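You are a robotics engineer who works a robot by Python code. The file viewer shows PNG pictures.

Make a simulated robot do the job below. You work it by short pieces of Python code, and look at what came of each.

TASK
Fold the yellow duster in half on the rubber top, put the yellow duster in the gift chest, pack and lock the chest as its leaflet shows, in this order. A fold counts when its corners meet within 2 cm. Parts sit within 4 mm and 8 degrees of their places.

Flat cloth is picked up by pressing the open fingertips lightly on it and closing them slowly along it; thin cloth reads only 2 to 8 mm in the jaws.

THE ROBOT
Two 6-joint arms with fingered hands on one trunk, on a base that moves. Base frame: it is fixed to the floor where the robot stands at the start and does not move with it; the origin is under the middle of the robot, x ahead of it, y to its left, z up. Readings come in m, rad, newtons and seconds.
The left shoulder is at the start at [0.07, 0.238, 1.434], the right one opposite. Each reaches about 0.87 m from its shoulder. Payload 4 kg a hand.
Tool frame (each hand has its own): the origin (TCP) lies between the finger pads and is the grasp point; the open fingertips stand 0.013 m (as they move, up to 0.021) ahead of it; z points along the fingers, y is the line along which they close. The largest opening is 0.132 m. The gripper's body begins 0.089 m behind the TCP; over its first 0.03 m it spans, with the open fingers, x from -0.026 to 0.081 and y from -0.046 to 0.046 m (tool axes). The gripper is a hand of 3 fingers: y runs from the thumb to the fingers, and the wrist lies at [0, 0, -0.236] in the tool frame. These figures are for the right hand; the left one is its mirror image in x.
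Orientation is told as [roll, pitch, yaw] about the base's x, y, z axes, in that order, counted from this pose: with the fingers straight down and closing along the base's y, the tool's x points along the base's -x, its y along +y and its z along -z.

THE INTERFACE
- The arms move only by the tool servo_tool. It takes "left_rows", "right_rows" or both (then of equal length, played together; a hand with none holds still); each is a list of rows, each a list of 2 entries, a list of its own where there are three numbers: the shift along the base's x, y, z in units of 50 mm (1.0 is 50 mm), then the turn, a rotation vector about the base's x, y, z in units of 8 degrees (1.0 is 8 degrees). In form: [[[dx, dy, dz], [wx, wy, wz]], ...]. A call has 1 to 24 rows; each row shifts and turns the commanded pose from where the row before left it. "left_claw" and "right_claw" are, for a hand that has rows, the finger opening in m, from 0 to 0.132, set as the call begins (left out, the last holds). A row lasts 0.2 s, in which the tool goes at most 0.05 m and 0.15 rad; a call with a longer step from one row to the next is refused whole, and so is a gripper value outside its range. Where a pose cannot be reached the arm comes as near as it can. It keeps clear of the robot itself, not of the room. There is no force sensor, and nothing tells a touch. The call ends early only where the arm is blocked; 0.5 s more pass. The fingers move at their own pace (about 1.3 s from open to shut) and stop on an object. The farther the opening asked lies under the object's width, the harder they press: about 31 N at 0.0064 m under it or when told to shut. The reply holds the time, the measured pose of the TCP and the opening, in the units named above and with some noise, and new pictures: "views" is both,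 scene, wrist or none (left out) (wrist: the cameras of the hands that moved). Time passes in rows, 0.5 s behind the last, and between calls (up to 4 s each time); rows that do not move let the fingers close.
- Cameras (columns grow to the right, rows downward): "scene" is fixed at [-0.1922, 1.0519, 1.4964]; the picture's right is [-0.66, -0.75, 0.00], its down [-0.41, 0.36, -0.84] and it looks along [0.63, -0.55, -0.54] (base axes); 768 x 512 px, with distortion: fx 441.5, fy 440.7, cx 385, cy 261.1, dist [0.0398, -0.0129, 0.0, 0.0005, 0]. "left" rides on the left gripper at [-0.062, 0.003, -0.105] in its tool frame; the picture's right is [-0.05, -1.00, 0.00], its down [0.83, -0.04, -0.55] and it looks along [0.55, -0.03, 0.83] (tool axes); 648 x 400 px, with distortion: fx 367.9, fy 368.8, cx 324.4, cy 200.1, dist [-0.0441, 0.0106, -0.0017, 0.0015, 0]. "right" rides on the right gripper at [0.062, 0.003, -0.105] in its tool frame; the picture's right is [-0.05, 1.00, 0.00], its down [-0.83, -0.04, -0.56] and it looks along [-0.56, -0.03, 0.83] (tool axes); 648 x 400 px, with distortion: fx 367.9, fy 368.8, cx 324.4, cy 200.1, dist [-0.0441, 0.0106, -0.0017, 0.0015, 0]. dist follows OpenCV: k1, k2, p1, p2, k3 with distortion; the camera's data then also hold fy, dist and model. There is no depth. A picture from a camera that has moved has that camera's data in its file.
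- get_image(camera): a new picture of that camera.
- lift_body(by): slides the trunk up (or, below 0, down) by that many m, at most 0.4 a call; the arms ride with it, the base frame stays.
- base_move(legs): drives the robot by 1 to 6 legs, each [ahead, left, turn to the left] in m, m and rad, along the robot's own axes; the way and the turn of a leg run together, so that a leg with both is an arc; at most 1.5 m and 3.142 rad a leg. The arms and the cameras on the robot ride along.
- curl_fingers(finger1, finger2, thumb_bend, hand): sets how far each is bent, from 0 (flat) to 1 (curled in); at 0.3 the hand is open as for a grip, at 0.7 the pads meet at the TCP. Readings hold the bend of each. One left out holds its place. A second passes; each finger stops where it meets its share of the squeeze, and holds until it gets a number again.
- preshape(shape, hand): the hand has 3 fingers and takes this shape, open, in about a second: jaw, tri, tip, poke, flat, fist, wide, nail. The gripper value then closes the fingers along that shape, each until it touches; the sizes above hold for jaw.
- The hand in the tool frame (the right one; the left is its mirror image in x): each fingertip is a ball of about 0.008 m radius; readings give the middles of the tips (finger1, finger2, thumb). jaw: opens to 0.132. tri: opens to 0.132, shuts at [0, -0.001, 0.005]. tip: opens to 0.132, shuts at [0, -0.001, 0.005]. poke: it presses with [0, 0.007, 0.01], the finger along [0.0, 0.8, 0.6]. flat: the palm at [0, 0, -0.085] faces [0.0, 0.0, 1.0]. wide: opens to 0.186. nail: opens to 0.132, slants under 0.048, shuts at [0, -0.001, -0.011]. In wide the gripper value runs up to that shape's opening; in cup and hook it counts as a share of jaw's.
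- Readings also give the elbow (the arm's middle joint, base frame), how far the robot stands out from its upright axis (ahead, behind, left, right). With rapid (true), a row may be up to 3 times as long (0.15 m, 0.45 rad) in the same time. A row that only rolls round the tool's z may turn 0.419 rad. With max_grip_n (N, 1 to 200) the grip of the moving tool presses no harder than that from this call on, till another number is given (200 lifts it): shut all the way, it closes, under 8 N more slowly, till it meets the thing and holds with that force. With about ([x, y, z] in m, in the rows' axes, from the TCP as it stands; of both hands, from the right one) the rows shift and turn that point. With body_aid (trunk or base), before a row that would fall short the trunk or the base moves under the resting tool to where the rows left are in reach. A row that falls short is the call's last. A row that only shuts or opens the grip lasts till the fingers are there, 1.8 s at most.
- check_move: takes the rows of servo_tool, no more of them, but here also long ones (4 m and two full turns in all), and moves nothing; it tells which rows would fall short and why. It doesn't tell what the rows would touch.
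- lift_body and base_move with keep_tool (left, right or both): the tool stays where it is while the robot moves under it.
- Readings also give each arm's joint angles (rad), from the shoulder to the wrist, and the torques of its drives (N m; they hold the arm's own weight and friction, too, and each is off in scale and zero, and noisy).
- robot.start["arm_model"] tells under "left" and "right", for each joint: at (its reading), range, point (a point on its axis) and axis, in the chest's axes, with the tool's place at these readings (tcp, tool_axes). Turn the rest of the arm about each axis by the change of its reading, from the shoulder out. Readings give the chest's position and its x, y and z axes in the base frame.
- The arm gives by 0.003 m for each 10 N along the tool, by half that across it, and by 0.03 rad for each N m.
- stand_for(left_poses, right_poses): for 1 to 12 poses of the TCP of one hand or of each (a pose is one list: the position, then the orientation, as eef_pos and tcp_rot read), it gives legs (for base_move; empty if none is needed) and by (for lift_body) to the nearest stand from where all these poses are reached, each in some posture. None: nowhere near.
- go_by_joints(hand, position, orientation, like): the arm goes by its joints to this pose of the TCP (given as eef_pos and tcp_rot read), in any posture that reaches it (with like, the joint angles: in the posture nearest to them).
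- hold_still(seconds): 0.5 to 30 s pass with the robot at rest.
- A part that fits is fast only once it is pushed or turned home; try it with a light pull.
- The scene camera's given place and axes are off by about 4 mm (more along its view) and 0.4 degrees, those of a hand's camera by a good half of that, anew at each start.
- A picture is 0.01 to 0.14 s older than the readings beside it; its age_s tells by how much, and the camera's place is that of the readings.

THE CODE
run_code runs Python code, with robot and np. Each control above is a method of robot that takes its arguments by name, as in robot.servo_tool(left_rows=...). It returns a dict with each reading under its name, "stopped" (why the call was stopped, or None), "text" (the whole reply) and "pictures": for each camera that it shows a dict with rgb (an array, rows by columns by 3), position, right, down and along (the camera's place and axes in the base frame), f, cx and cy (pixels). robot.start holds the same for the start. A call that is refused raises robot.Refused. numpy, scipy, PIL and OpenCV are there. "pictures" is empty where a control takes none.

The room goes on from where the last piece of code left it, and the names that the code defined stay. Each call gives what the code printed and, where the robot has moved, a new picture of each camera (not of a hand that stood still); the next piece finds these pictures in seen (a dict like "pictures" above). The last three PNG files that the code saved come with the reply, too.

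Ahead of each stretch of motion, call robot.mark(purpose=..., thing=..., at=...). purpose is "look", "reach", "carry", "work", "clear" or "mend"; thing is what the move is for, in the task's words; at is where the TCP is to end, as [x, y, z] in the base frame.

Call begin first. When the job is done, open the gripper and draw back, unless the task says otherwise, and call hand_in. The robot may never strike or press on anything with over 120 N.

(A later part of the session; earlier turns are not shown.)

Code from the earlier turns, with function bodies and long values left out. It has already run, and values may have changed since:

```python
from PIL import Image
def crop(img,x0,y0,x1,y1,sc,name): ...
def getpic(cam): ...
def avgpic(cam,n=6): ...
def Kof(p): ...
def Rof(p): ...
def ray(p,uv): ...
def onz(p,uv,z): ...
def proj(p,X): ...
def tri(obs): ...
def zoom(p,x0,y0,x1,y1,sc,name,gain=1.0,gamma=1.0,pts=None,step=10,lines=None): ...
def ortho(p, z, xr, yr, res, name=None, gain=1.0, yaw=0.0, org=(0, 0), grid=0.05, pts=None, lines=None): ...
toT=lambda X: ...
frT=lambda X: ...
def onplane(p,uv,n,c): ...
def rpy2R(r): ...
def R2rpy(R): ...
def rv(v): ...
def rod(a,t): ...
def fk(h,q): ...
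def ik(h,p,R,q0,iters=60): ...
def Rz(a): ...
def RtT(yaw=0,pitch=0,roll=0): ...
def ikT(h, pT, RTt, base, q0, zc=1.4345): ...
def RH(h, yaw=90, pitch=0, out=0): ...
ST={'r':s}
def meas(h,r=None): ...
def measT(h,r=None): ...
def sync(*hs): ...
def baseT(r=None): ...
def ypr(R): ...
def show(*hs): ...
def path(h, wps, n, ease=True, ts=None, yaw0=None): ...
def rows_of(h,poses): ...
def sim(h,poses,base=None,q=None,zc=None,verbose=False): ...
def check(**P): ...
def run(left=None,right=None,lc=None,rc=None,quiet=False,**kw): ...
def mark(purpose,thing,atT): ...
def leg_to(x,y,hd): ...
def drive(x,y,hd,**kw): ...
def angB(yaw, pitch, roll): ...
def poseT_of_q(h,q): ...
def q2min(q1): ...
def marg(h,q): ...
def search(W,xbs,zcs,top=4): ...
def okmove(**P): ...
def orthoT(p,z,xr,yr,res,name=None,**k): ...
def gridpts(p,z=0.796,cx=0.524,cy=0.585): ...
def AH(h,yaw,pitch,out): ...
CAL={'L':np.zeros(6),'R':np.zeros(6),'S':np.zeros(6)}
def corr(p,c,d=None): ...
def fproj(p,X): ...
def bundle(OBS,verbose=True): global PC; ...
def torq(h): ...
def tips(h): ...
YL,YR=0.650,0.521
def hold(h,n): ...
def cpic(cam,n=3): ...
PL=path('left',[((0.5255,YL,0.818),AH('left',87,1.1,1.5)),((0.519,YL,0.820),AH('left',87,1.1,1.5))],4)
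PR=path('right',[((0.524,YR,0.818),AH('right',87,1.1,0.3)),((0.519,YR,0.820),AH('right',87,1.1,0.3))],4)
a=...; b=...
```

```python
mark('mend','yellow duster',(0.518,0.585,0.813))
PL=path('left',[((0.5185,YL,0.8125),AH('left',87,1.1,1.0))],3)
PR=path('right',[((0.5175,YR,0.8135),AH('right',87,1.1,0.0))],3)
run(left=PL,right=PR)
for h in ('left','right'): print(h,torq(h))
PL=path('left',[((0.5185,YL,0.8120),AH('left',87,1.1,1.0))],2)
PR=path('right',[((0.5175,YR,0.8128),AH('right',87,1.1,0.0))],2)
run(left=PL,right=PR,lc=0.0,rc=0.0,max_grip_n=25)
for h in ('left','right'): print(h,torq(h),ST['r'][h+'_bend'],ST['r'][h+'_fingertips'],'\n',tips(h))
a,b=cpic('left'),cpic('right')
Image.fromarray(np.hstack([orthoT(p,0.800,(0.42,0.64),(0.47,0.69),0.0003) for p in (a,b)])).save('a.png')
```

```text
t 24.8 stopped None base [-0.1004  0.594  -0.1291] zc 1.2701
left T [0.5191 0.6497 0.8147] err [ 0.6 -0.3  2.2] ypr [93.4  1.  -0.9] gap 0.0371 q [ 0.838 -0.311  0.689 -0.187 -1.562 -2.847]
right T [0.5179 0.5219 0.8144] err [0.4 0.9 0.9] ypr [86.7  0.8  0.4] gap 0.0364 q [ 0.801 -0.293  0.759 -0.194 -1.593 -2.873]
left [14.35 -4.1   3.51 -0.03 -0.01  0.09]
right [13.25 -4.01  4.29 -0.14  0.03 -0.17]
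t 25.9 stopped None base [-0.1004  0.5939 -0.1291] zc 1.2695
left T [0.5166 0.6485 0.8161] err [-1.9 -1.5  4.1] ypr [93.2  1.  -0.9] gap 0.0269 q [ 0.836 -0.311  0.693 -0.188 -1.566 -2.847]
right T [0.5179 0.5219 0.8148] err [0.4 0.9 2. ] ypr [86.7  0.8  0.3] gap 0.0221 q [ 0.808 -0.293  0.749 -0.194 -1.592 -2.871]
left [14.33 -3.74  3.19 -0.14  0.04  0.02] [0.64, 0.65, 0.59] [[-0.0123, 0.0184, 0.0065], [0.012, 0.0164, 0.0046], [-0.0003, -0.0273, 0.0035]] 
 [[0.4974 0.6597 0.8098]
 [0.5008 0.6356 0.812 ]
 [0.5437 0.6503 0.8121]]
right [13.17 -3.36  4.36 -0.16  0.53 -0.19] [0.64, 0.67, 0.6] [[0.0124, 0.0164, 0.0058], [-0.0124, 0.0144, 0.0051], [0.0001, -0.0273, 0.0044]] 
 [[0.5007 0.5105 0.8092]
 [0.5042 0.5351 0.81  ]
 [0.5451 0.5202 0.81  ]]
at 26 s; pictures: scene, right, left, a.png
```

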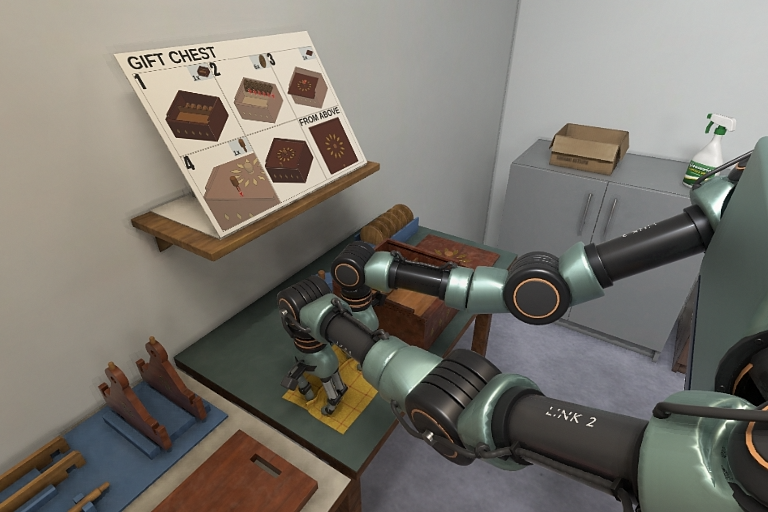

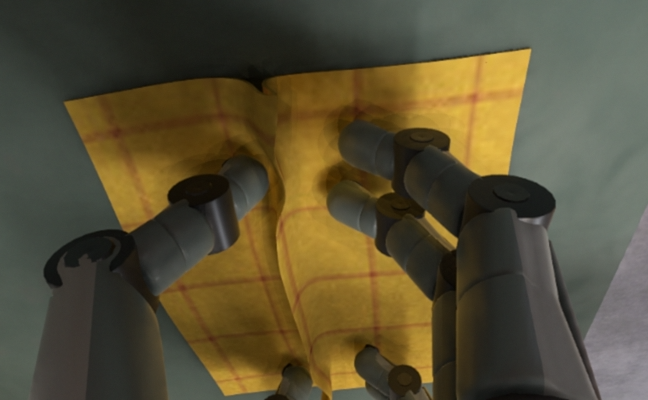

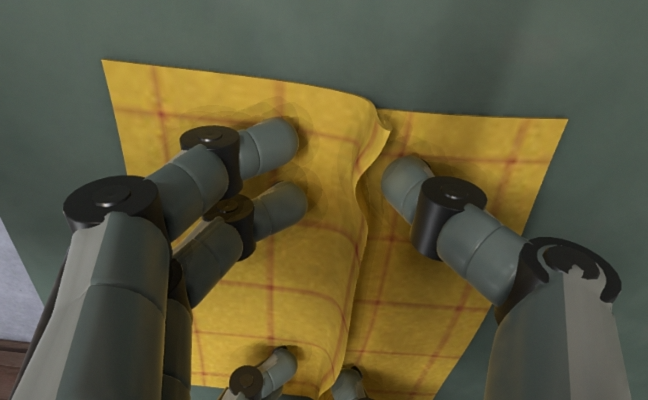

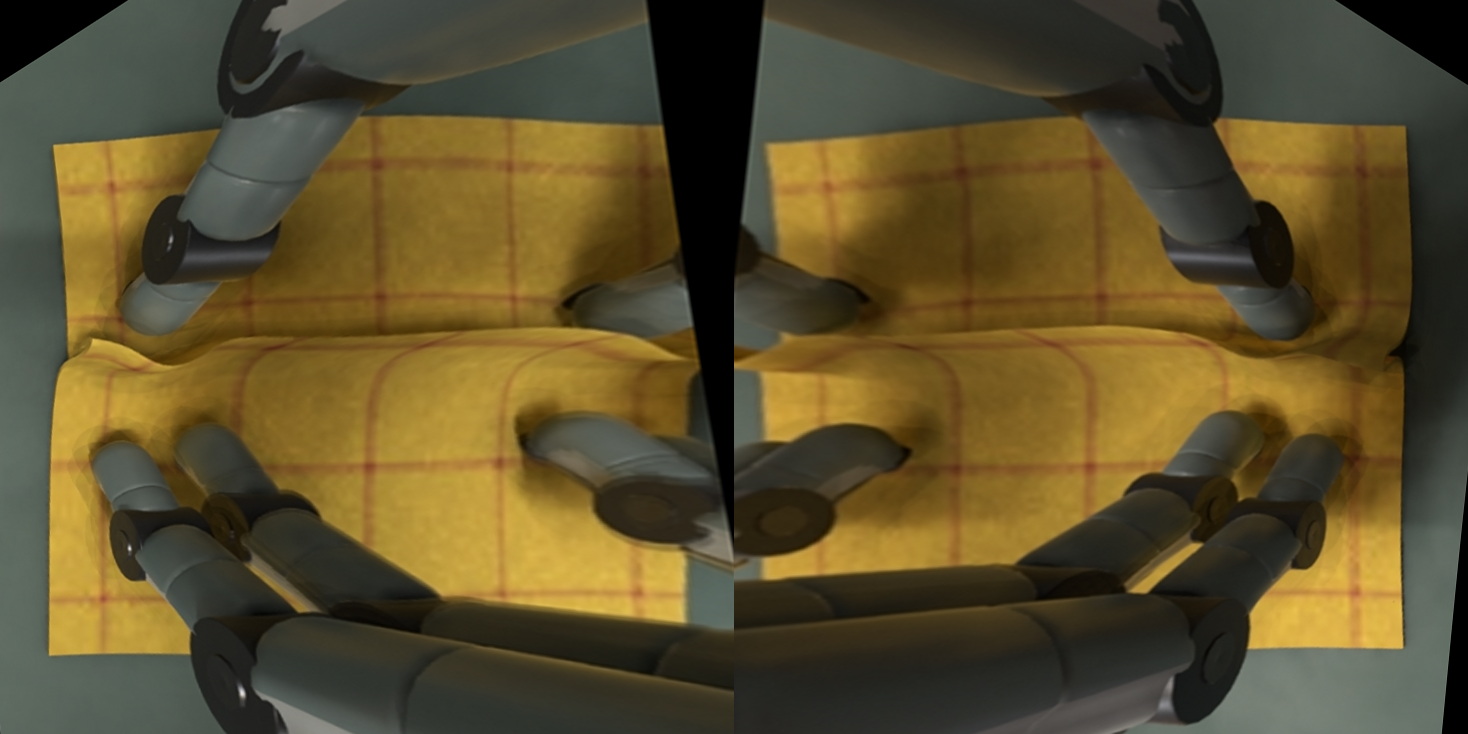

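```python
PL=path('left',[((0.5195,YL,0.8142),AH('left',87,0.8,1.0))],1)*4
PR=path('right',[((0.5175,YR,0.8133),AH('right',87,1.1,0.0))],1)*4
run(left=PL,right=PR,lc=0.0,rc=0.0,max_grip_n=30)
def tell():
    for h in ('left','right'): print(h,torq(h),ST['r'][h+'_bend'],ST['r'][h+'_fingertips'],'\n',tips(h))
tell()
def clothview(z=0.800,xr=(0.42,0.64),yr=(0.47,0.69)):
    a,b=cpic('left'),cpic('right')
    Image.fromarray(np.hstack([orthoT(p,z,xr,yr,0.0003) for p in (a,b)])).save('a.png');return a,b
clothview();
```

```text
t 27.6 stopped None base [-0.1004  0.594  -0.1291] zc 1.27
left T [0.5186 0.6488 0.8135] err [-0.9 -1.2 -0.7] ypr [93.2  1.1 -0.9] gap 0.0119 q [ 0.831 -0.312  0.698 -0.19  -1.567 -2.847]
right T [0.5175 0.5209 0.8123] err [ 0.  -0.1 -1. ] ypr [86.9  1.   0.4] gap 0.0072 q [ 0.803 -0.293  0.754 -0.192 -1.592 -2.873]
left [17.81 -3.82  5.43 -0.31 -0.15  0.05] [0.75, 0.75, 0.64] [[-0.0127, 0.0001, -0.0009], [0.0124, -0.0029, 0.002], [0.0001, -0.0113, 0.0003]] 
 [[0.5178 0.6615 0.8142]
 [0.5222 0.6365 0.8116]
 [0.5299 0.6493 0.813 ]]
right [14.36 -4.15  5.8  -0.56  0.16 -0.21] [0.74, 0.74, 0.65] [[0.0118, 0.0, -0.0006], [-0.0122, -0.0023, 0.003], [0.0002, -0.0108, 0.0014]] 
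 [[0.5169 0.5091 0.8128]
 [0.5205 0.533  0.8093]
 [0.5283 0.5201 0.8107]]
at 28 s; pictures: scene, right, left, a.png
```

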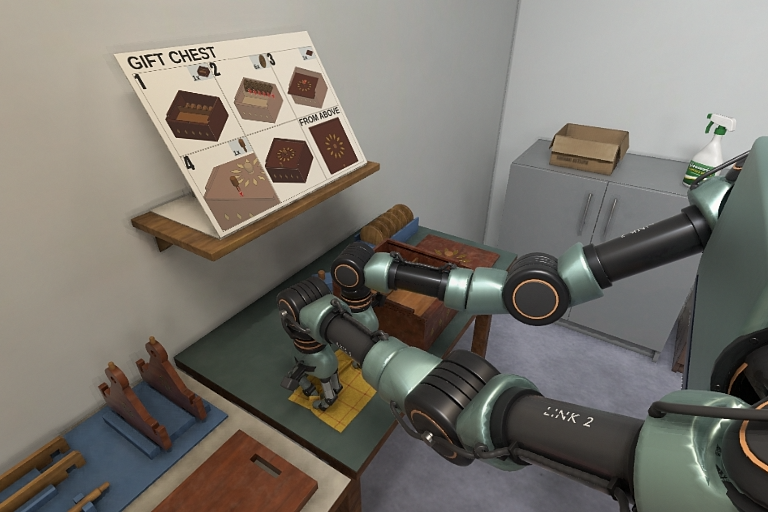

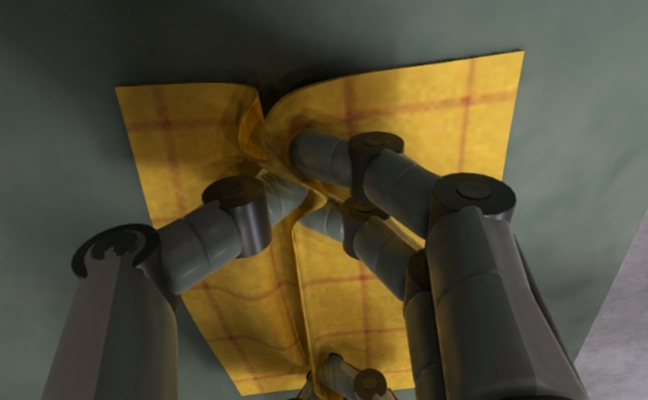

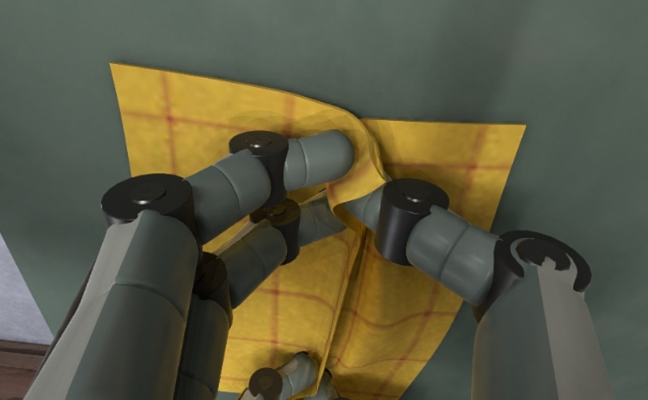

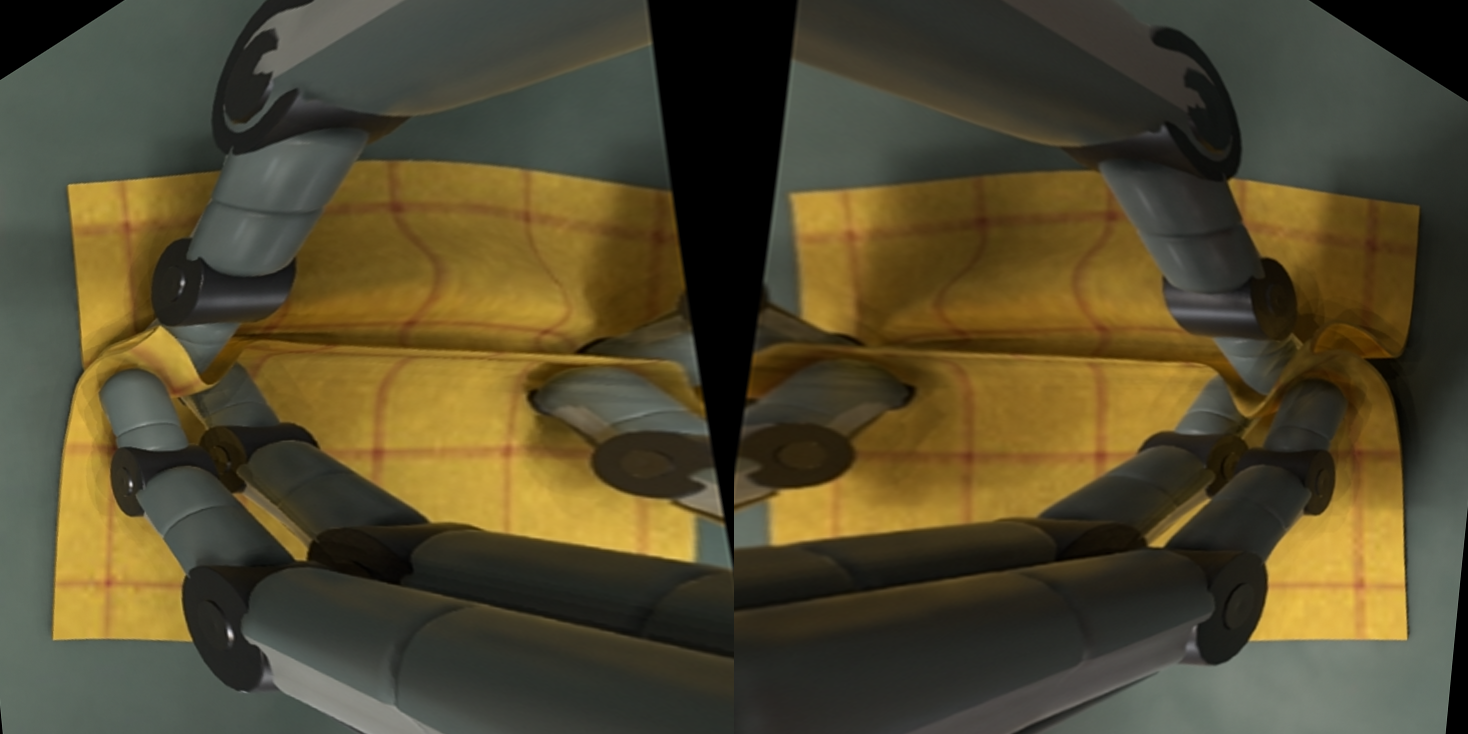

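```python
def best(h,p,pits,outs,yaw=87,base=None,zc=None):
    base=base or baseT();zc=zc or ST['r']['chest position'][2];q0=np.array(ST['r'][h+'_joint angles'])
    T=np.zeros((len(pits),len(outs)))
    for i,pi in enumerate(pits):
        for j,o in enumerate(outs):
            q,e,mg,pts=ikT(h,p,RtT(*AH(h,yaw,pi,o)),base,q0,zc);T[i,j]=marg(h,q)-10*e
    print(h,p,'pitch rows',pits,'lean cols',outs);print(np.round(T,2))
for x,z in ((0.50,0.895),(0.49,0.895),(0.53,0.855),(0.565,0.818),(0.60,0.83)):
    best('left',(x,0.659,z),[8,4,0,-5,-10,-15,-20],[0,3,6,9,12,15])
```

```text
left (0.5, 0.659, 0.895) pitch rows [8, 4, 0, -5, -10, -15, -20] lean cols [0, 3, 6, 9, 12, 15]
[[ 0.01  0.04  0.08  0.11  0.12  0.12]
 [-0.07 -0.04  0.    0.04  0.08  0.12]
 [-0.14 -0.1  -0.06 -0.01  0.03  0.08]
 [-0.24 -0.2  -0.15 -0.11 -0.06 -0.01]
 [-0.43 -0.3  -0.25 -0.2  -0.15 -0.09]
 [-0.71 -0.53 -0.43 -0.37 -0.3  -0.23]
 [-1.   -0.82 -0.67 -0.6  -0.53 -0.45]]
left (0.49, 0.659, 0.895) pitch rows [8, 4, 0, -5, -10, -15, -20] lean cols [0, 3, 6, 9, 12, 15]
[[-0.04 -0.01  0.03  0.07  0.09  0.09]
 [-0.11 -0.08 -0.03  0.01  0.05  0.1 ]
 [-0.18 -0.14 -0.1  -0.06 -0.01  0.03]
 [-0.3  -0.25 -0.21 -0.16 -0.11 -0.05]
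 [-0.57 -0.39 -0.31 -0.25 -0.19 -0.13]
 [-0.87 -0.69 -0.53 -0.47 -0.39 -0.31]
 [-1.18 -0.99 -0.81 -0.69 -0.62 -0.54]]
left (0.53, 0.659, 0.855) pitch rows [8, 4, 0, -5, -10, -15, -20] lean cols [0, 3, 6, 9, 12, 15]
[[-0.27 -0.33 -0.23 -0.12 -0.06 -0.02]
 [ 0.04  0.1   0.13  0.11  0.1   0.09]
 [ 0.02  0.05  0.08  0.1   0.08  0.07]
 [-0.08 -0.04 -0.01  0.04  0.06  0.05]
 [-0.17 -0.13 -0.09 -0.05 -0.01  0.02]
 [-0.28 -0.23 -0.19 -0.14 -0.09 -0.07]
 [-0.39 -0.32 -0.29 -0.29 -0.27 -0.25]]
left (0.565, 0.659, 0.818) pitch rows [8, 4, 0, -5, -10, -15, -20] lean cols [0, 3, 6, 9, 12, 15]
[[-0.89 -0.86 -0.83 -0.81 -0.79 -0.77]
 [-0.75 -0.72 -0.69 -0.67 -0.65 -0.63]
 [-0.61 -0.58 -0.55 -0.53 -0.51 -0.28]
 [-0.25 -0.11 -0.04  0.01  0.04  0.02]
 [ 0.03  0.05  0.08  0.06  0.04  0.01]
 [-0.06 -0.03  0.01  0.04  0.01 -0.04]
 [-0.16 -0.12 -0.09 -0.04 -0.04 -0.12]]
left (0.6, 0.659, 0.83) pitch rows [8, 4, 0, -5, -10, -15, -20] lean cols [0, 3, 6, 9, 12, 15]
[[-1.15 -1.12 -1.09 -1.07 -1.05 -1.03]
 [-1.01 -0.98 -0.95 -0.93 -0.91 -0.9 ]
 [-0.87 -0.84 -0.82 -0.79 -0.78 -0.76]
 [-0.7  -0.67 -0.64 -0.62 -0.61 -0.58]
 [-0.53 -0.53 -0.28 -0.33 -0.32 -0.35]
 [-0.02  0.04  0.08  0.06  0.02 -0.03]
 [-0.    0.02  0.06  0.04  0.   -0.09]]
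at 28 s; pictures: none, as the robot has not moved
```

```python
def both(wps,n,yl,yr,**k):
    # wps: (x,dy,z,pitch,out)
    PL=path('left',[((x,yl+dy,z),AH('left',87,pi,o)) for x,dy,z,pi,o in wps],n,**k)
    PR=path('right',[((x,yr+dy,z),AH('right',87,pi,o)) for x,dy,z,pi,o in wps],n,**k)
    sim('left',PL);sim('right',PR);return PL,PR
PL,PR=both([(0.514,0.002,0.85,4,3),(0.502,0.010,0.90,7,6)],10,0.649,0.522)
if okmove(left=PL,right=PR):
    mark('work','yellow duster',(0.502,0.595,0.90))
    run(left=PL,right=PR);tell()
    zoom(avgpic('scene',3),260,320,400,450,8,'a.png',gain=1.3)
```

```text
left model: margin (0.014, 0) err 0.0000 q end [ 0.86 -0.28  0.92 -0.05 -1.89 -2.87]
right model: margin (0.041, 0) err 0.0000 q end [ 0.86 -0.28  0.91 -0.06 -1.89 -2.87]
t 30.2 stopped None base [-0.1004  0.594  -0.1291] zc 1.27
left T [0.4995 0.6591 0.8996] err [-2.5  0.1 -0.4] ypr [92.8  7.1 -5.8] gap 0.0072 q [ 0.84  -0.286  0.963 -0.068 -1.918 -2.882]
right T [0.5014 0.5332 0.8996] err [-0.6  1.2 -0.4] ypr [87.1  7.   6. ] gap 0.0065 q [ 0.843 -0.293  0.951 -0.068 -1.908 -2.875]
left [18.06 -3.79  5.32  0.1  -0.12 -0.01] [0.75, 0.75, 0.65] [[-0.0124, -0.0011, -0.0006], [0.0119, -0.0035, 0.0035], [-0.0001, -0.013, 0.0008]] 
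 [[0.4999 0.6716 0.8989]
 [0.5033 0.6471 0.8968]
 [0.5123 0.6598 0.8971]]
right [16.07 -3.46  5.41 -0.15  0.16 -0.16] [0.75, 0.74, 0.65] [[0.012, -0.001, 0.0002], [-0.0122, -0.0023, 0.003], [-0.0005, -0.012, 0.0015]] 
 [[0.5016 0.5212 0.8981]
 [0.5041 0.5455 0.8975]
 [0.5131 0.5332 0.8966]]
at 31 s; pictures: scene, right, left, a.png
```

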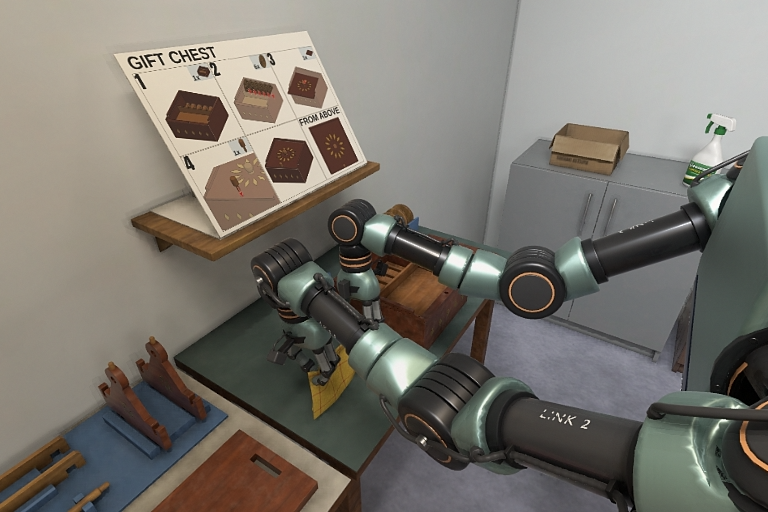

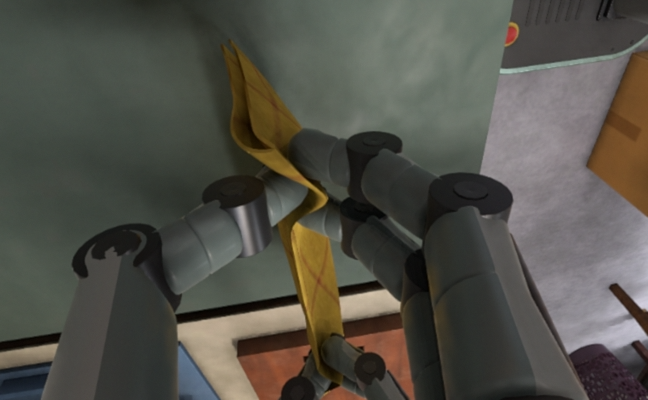

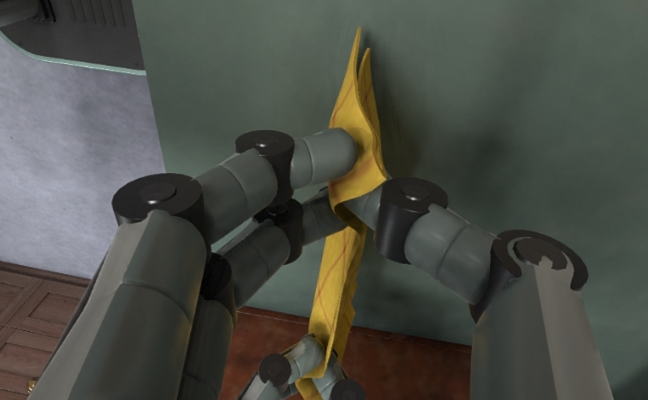

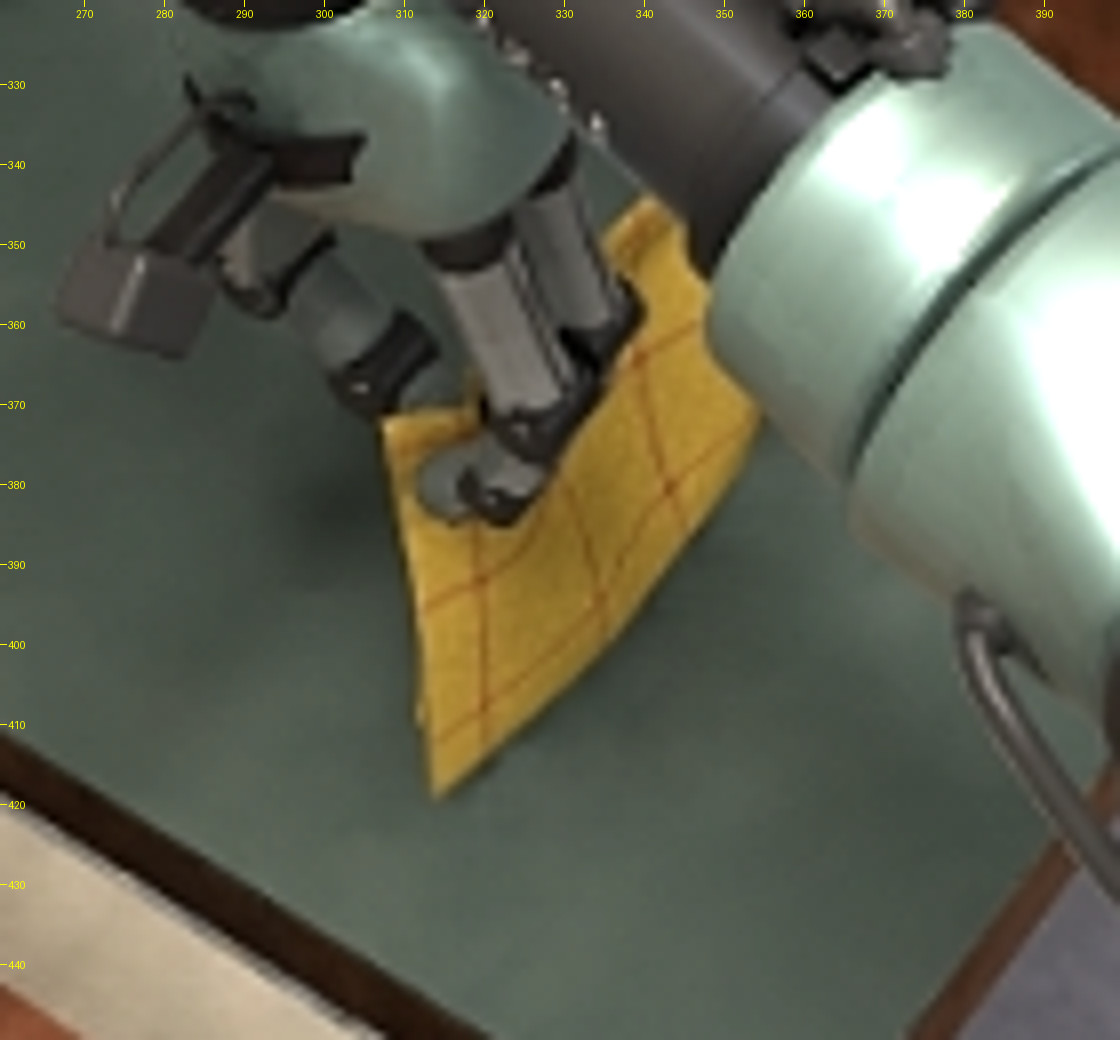

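```python
a,b,c=cpic('left'),cpic('right'),cpic('scene')
for n,u,v in (('near',(360,27),(314,419.3)),('far',(369,47.5),(311.7,409.7))):
    X,e=tri([(a,u),(c,v)]);print(n,toT(X),e)
zoom(a,300,10,420,230,5,'a.png',gain=1.3);zoom(b,200,20,340,240,5,'b.png',gain=1.6)
```

```text
near [0.5041 0.6847 0.8061] [array([ 0.5, -0.8]), array([ 0.2, -0.1])]
far [0.5099 0.6817 0.826 ] [array([ 0.7, -1.1]), array([ 0.3, -0.2])]
at 31 s; pictures: a.png, b.png
```

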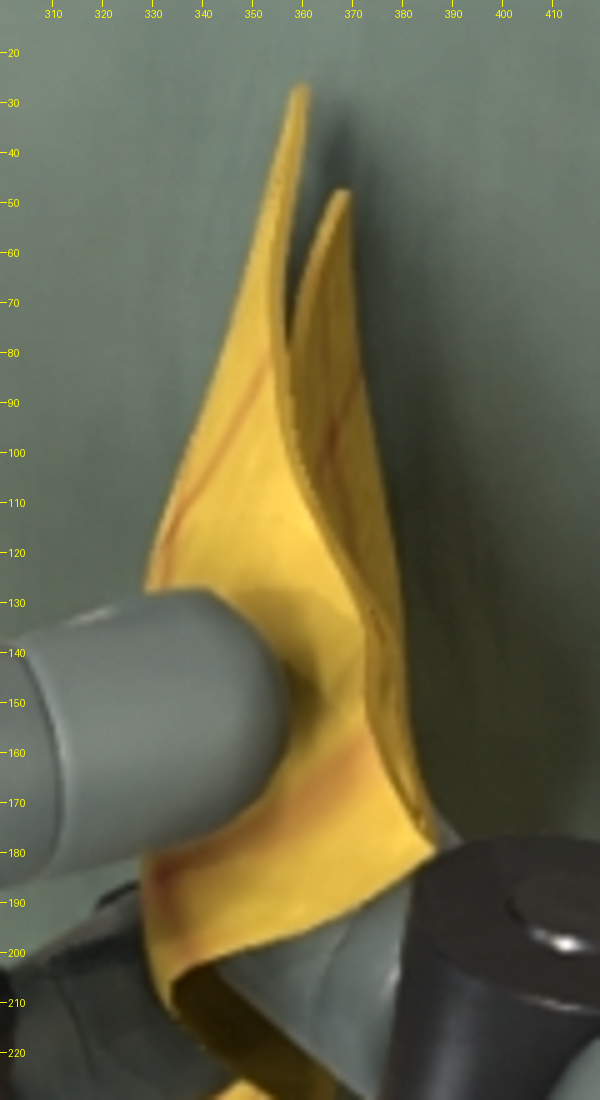

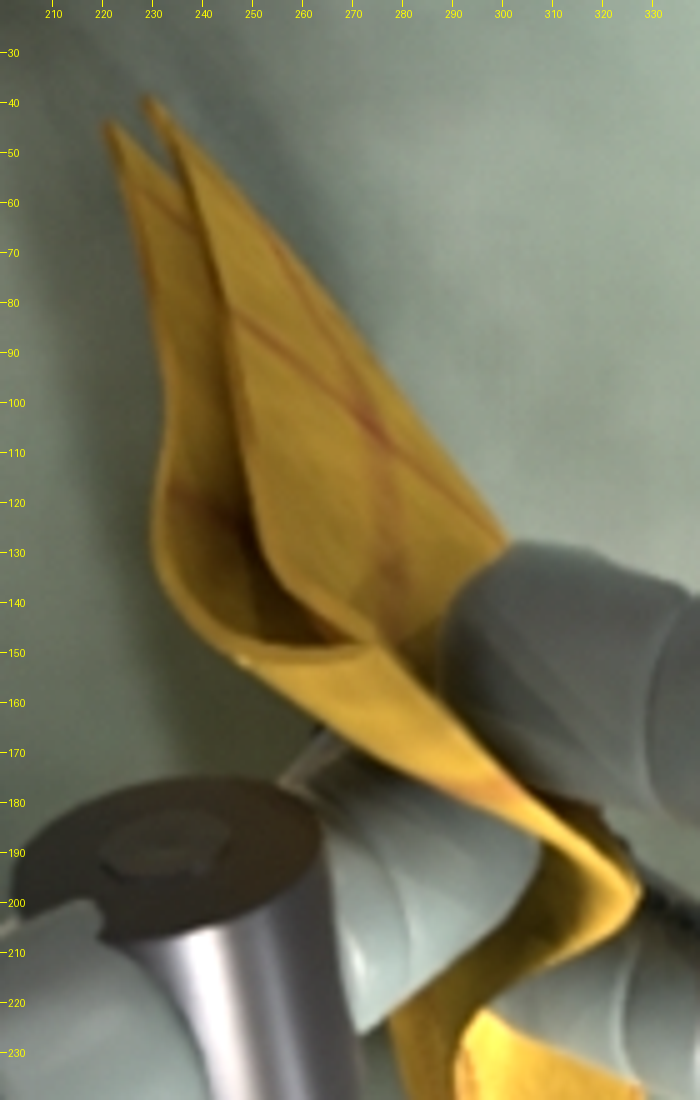

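```python
PL,PR=both([(0.526,0.010,0.881,2,5),(0.552,0.010,0.852,-4,4),(0.581,0.010,0.823,-12,4)],13,0.649,0.522)
print([np.round(p+R@np.array([0.081,0,-0.089]),3) for p,R in PR[-3:]])
if okmove(left=PL,right=PR):
    mark('work','yellow duster',(0.581,0.595,0.823))
    run(left=PL,right=PR);tell()
    clothview(0.803,(0.45,0.65),(0.48,0.71))
```

```text
left model: margin (0.067, 0) err 0.0000 q end [ 0.87 -0.27  0.63 -0.14 -1.31 -2.88]
right model: margin (0.061, 0) err 0.0000 q end [ 0.88 -0.27  0.62 -0.15 -1.3  -2.88]
[array([0.556, 0.445, 0.911]), array([0.558, 0.445, 0.906]), array([0.56 , 0.445, 0.903])]
t 34.1 stopped None base [-0.1004  0.594  -0.1291] zc 1.27
left T [0.5808 0.6586 0.8224] err [-0.2 -0.4 -0.6] ypr [ 93.1 -12.2  -4. ] gap 0.0071 q [ 0.841 -0.272  0.707 -0.154 -1.344 -2.892]
right T [0.5814 0.5333 0.8211] err [ 0.4  1.3 -1.9] ypr [ 87.1 -12.1   4.2] gap 0.0064 q [ 0.859 -0.278  0.672 -0.154 -1.325 -2.887]
left [17.48 -4.53  5.87 -0.11  0.18  0.01] [0.75, 0.75, 0.65] [[-0.0124, -0.0011, -0.0006], [0.0119, -0.0035, 0.0035], [0.0, -0.0123, 0.0015]] 
 [[0.5813 0.6711 0.8222]
 [0.5854 0.6467 0.8207]
 [0.5932 0.6592 0.8235]]
right [15.66 -3.81  6.45 -0.26  0.39 -0.1 ] [0.75, 0.74, 0.66] [[0.012, -0.001, 0.0002], [-0.0122, -0.0023, 0.003], [-0.0005, -0.0112, 0.0008]] 
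 [[0.582  0.5213 0.8201]
 [0.5847 0.5456 0.8197]
 [0.5926 0.5333 0.8227]]
at 34 s; pictures: scene, right, left, a.png
```

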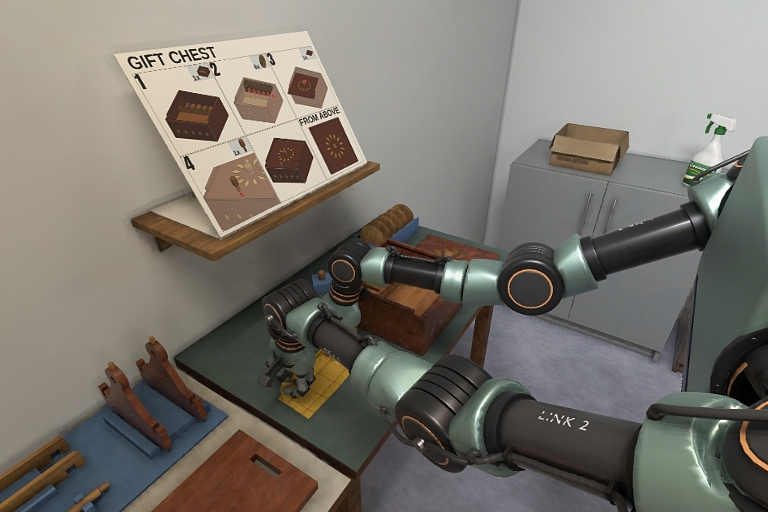

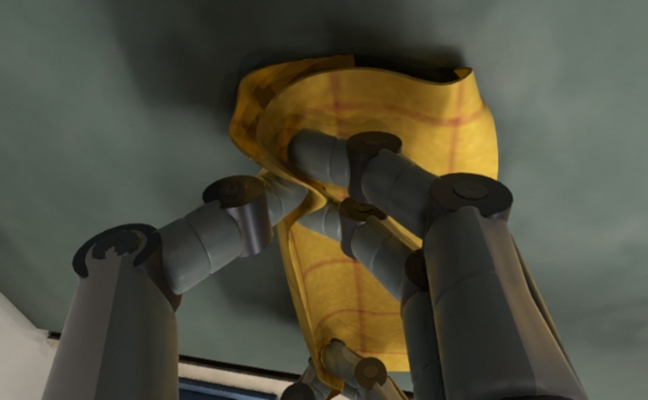

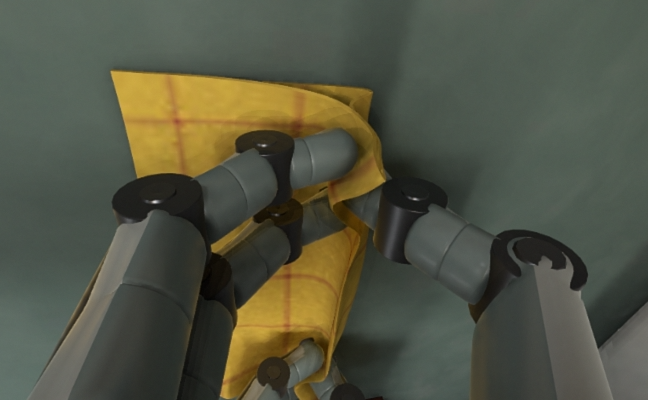

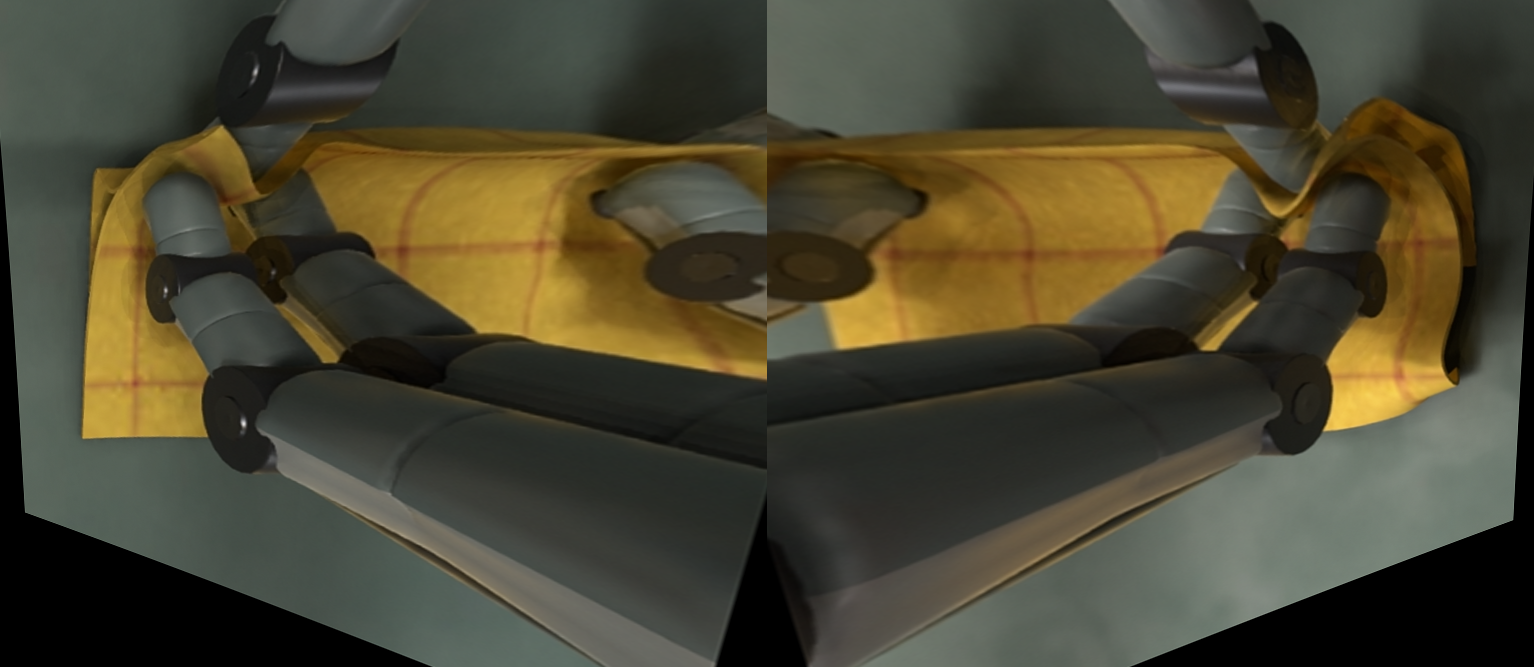

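```python
a,b,c=cpic('left',5),cpic('right',5),cpic('scene',6)
zoom(a,90,50,430,260,4,'a.png',gain=1.3,step=20);zoom(b,210,30,520,240,4.5,'b.png',gain=1.7,step=20);zoom(c,260,335,365,430,11,'c.png',gain=1.3)
```

```text
at 34 s; pictures: a.png, b.png, c.png
```

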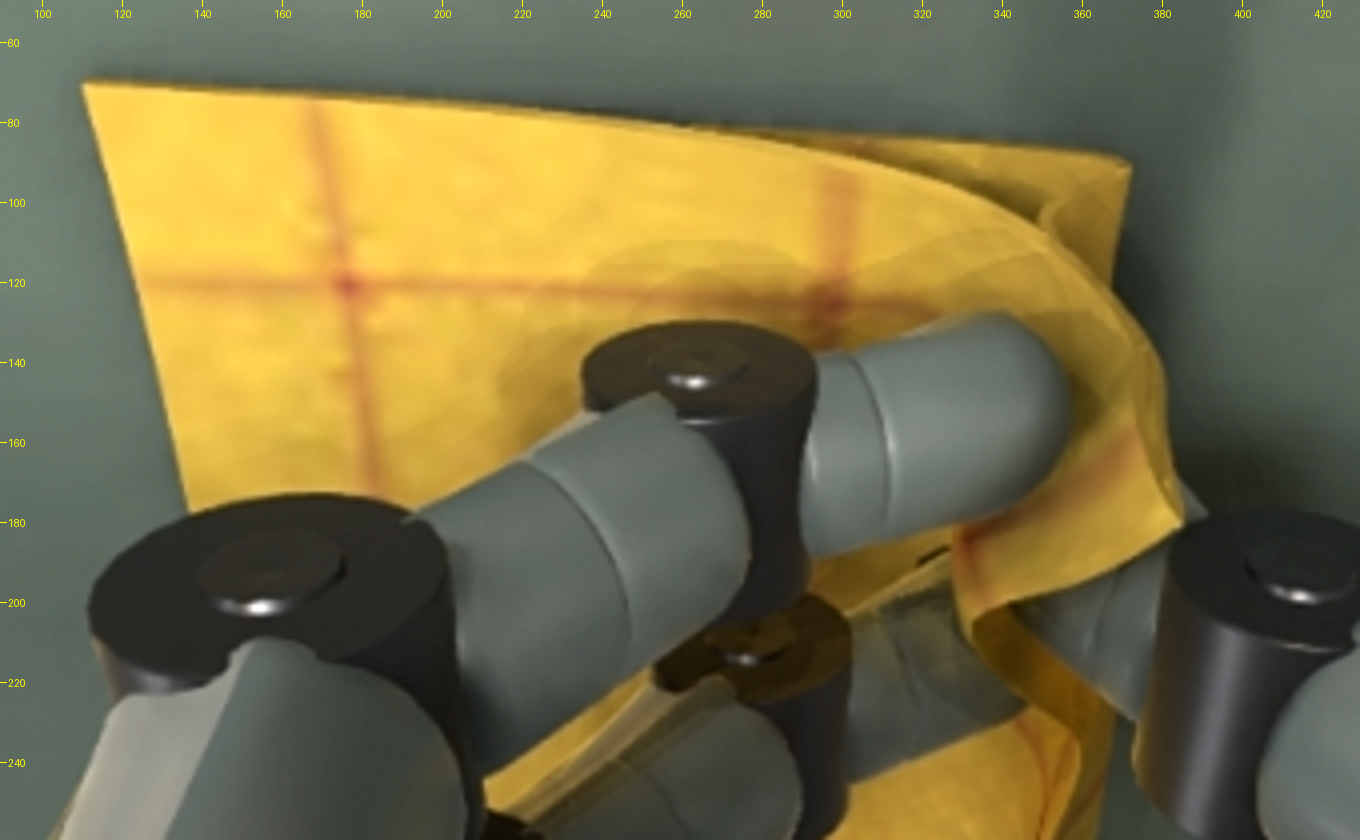

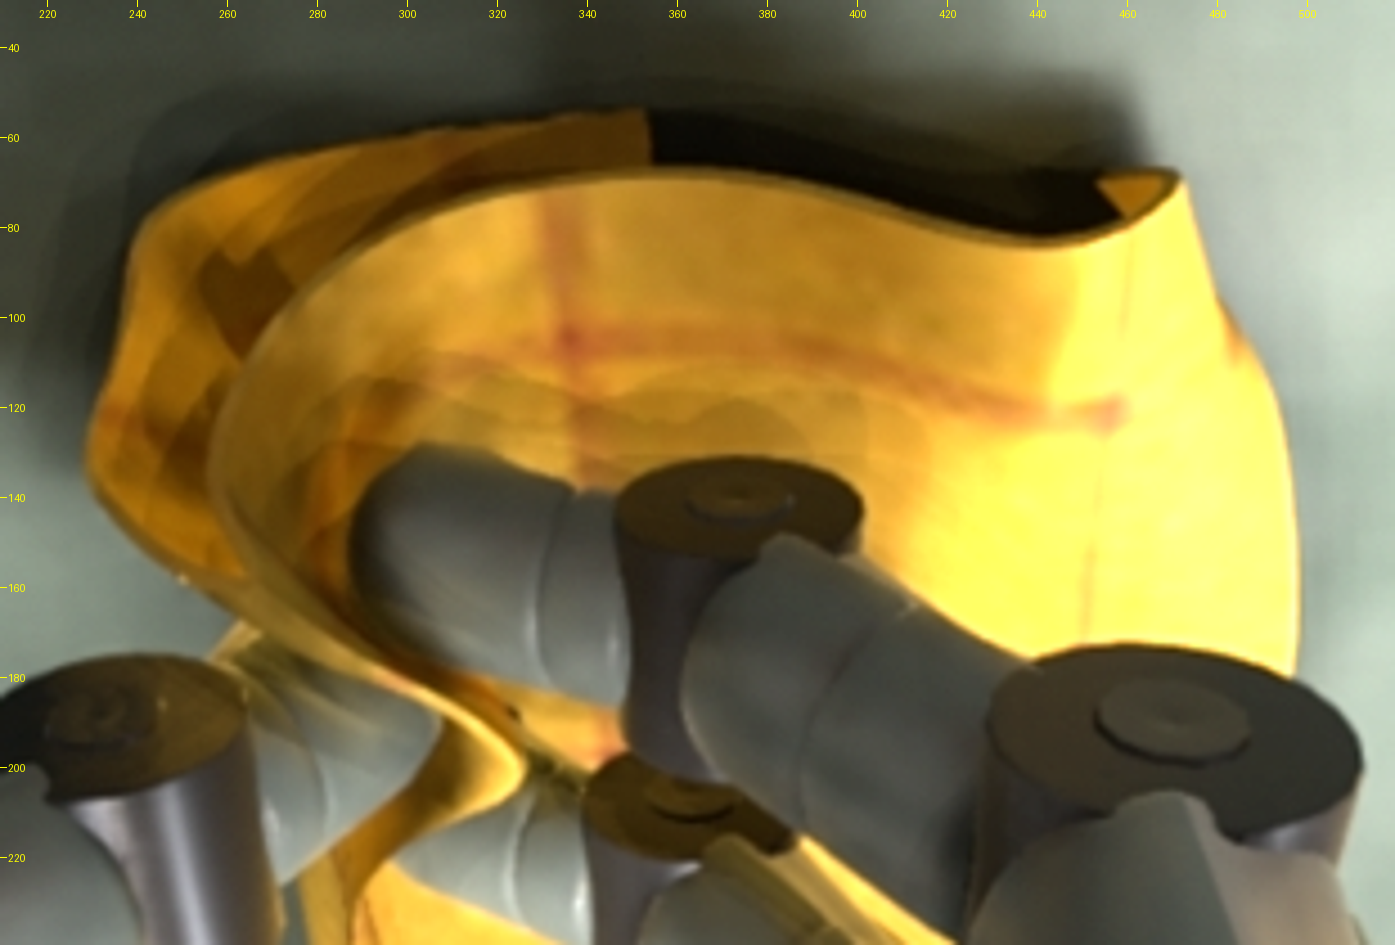

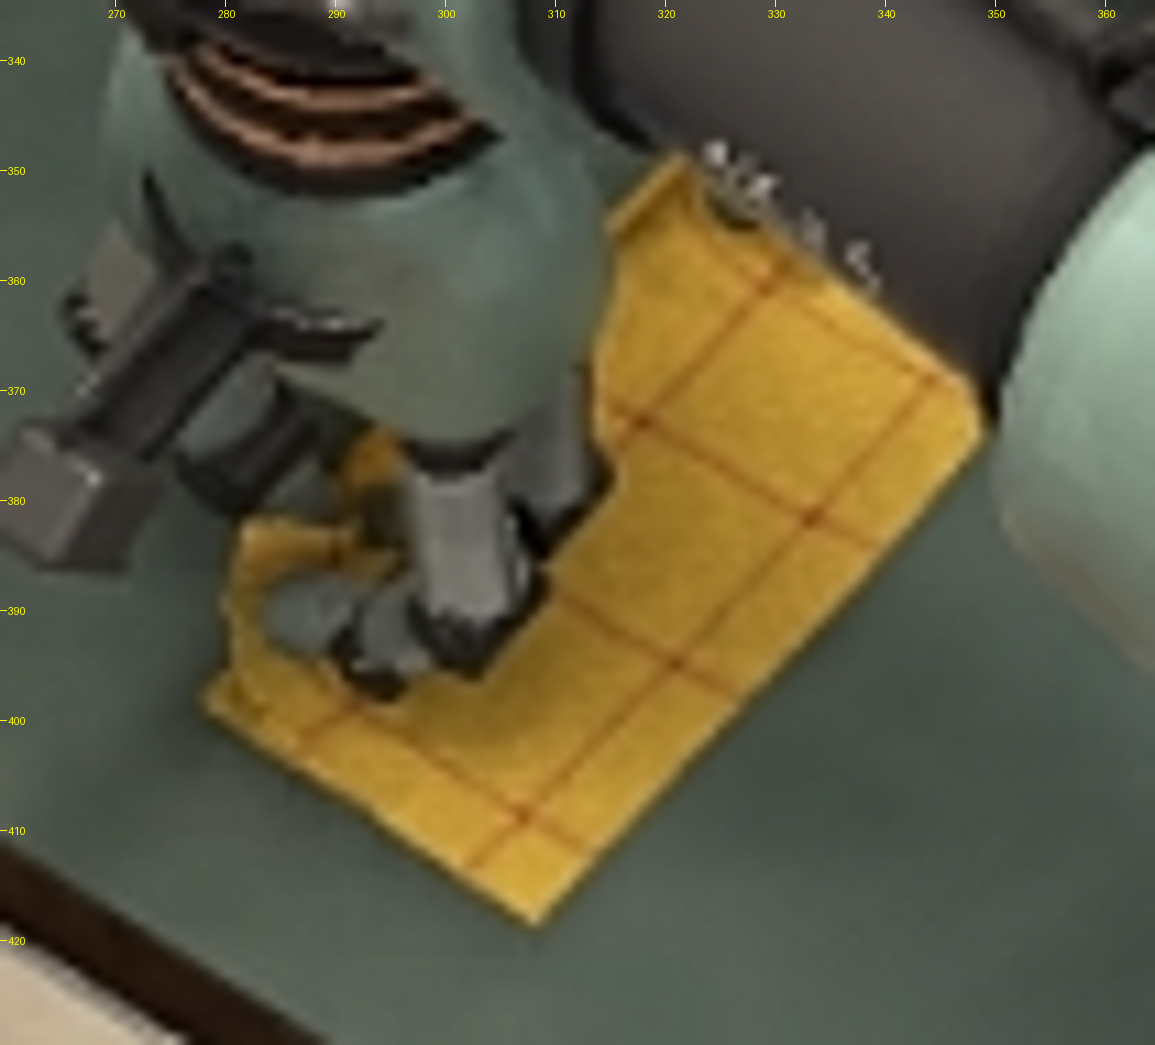

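```python
PL,PR=both([(0.586,0.010,0.905,-11,7)],8,0.649,0.522)
if okmove(left=PL,right=PR):
    mark('mend','yellow duster',(0.586,0.595,0.905))
    run(left=PL,right=PR);tell()
    for x,z in ((0.56,0.885),(0.53,0.86),(0.505,0.835),(0.51,0.83)):
        best('left',(x,0.659,z),[10,7,4,0,-5,-10],[0,3,6,9])
```

```text
left model: margin (0.089, 6) err 0.0000 q end [ 0.91 -0.26  0.84 -0.08 -1.55 -2.91]
right model: margin (0.088, 6) err 0.0000 q end [ 0.91 -0.27  0.83 -0.08 -1.55 -2.91]
t 36.3 stopped None base [-0.1004  0.594  -0.1291] zc 1.27
left T [0.585  0.6595 0.9054] err [-1.   0.5  0.4] ypr [ 92.9 -10.8  -6.9] gap 0.0071 q [ 0.89  -0.267  0.885 -0.084 -1.581 -2.922]
right T [0.586  0.5326 0.9031] err [ 0.   0.6 -1.9] ypr [ 87.  -10.7   7. ] gap 0.0064 q [ 0.899 -0.274  0.86  -0.087 -1.567 -2.913]
left [17.84 -2.97  5.52 -0.16  0.06  0.07] [0.75, 0.75, 0.65] [[-0.0124, -0.0011, -0.0006], [0.0119, -0.0035, 0.0035], [0.0, -0.0123, 0.0015]] 
 [[0.5857 0.6719 0.9046]
 [0.5894 0.6474 0.9041]
 [0.5974 0.6599 0.9062]]
right [16.91 -2.83  5.92 -0.42  0.41 -0.16] [0.75, 0.74, 0.66] [[0.012, -0.001, 0.0002], [-0.0122, -0.0023, 0.003], [-0.0005, -0.0112, 0.0008]] 
 [[0.5867 0.5207 0.9015]
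 [0.5892 0.5449 0.9022]
 [0.5972 0.5326 0.9044]]
left (0.56, 0.659, 0.885) pitch rows [10, 7, 4, 0, -5, -10] lean cols [0, 3, 6, 9]
[[-0.5  -0.47 -0.44 -0.42]
 [-0.39 -0.36 -0.33 -0.31]
 [-0.28 -0.27 -0.29 -0.32]
 [-0.05  0.02  0.07  0.11]
 [ 0.05  0.08  0.1   0.09]
 [-0.06 -0.02  0.02  0.06]]
left (0.53, 0.659, 0.86) pitch rows [10, 7, 4, 0, -5, -10] lean cols [0, 3, 6, 9]
[[-0.3  -0.27 -0.27 -0.38]
 [-0.31 -0.12 -0.04  0.01]
 [ 0.07  0.12  0.13  0.11]
 [ 0.01  0.04  0.07  0.1 ]
 [-0.08 -0.05 -0.01  0.03]
 [-0.17 -0.14 -0.1  -0.05]]
left (0.505, 0.659, 0.835) pitch rows [10, 7, 4, 0, -5, -10] lean cols [0, 3, 6, 9]
[[-0.1  -0.02  0.04  0.08]
 [ 0.06  0.09  0.11  0.11]
 [-0.01  0.02  0.05  0.09]
 [-0.08 -0.05 -0.01  0.03]
 [-0.18 -0.15 -0.11 -0.07]
 [-0.29 -0.24 -0.2  -0.15]]
left (0.51, 0.659, 0.83) pitch rows [10, 7, 4, 0, -5, -10] lean cols [0, 3, 6, 9]
[[-0.33 -0.23 -0.11 -0.04]
 [ 0.02  0.08  0.12  0.11]
 [ 0.02  0.05  0.08  0.1 ]
 [-0.06 -0.02  0.01  0.05]
 [-0.15 -0.12 -0.08 -0.04]
 [-0.26 -0.22 -0.17 -0.13]]
at 36 s; pictures: scene, right, left
```

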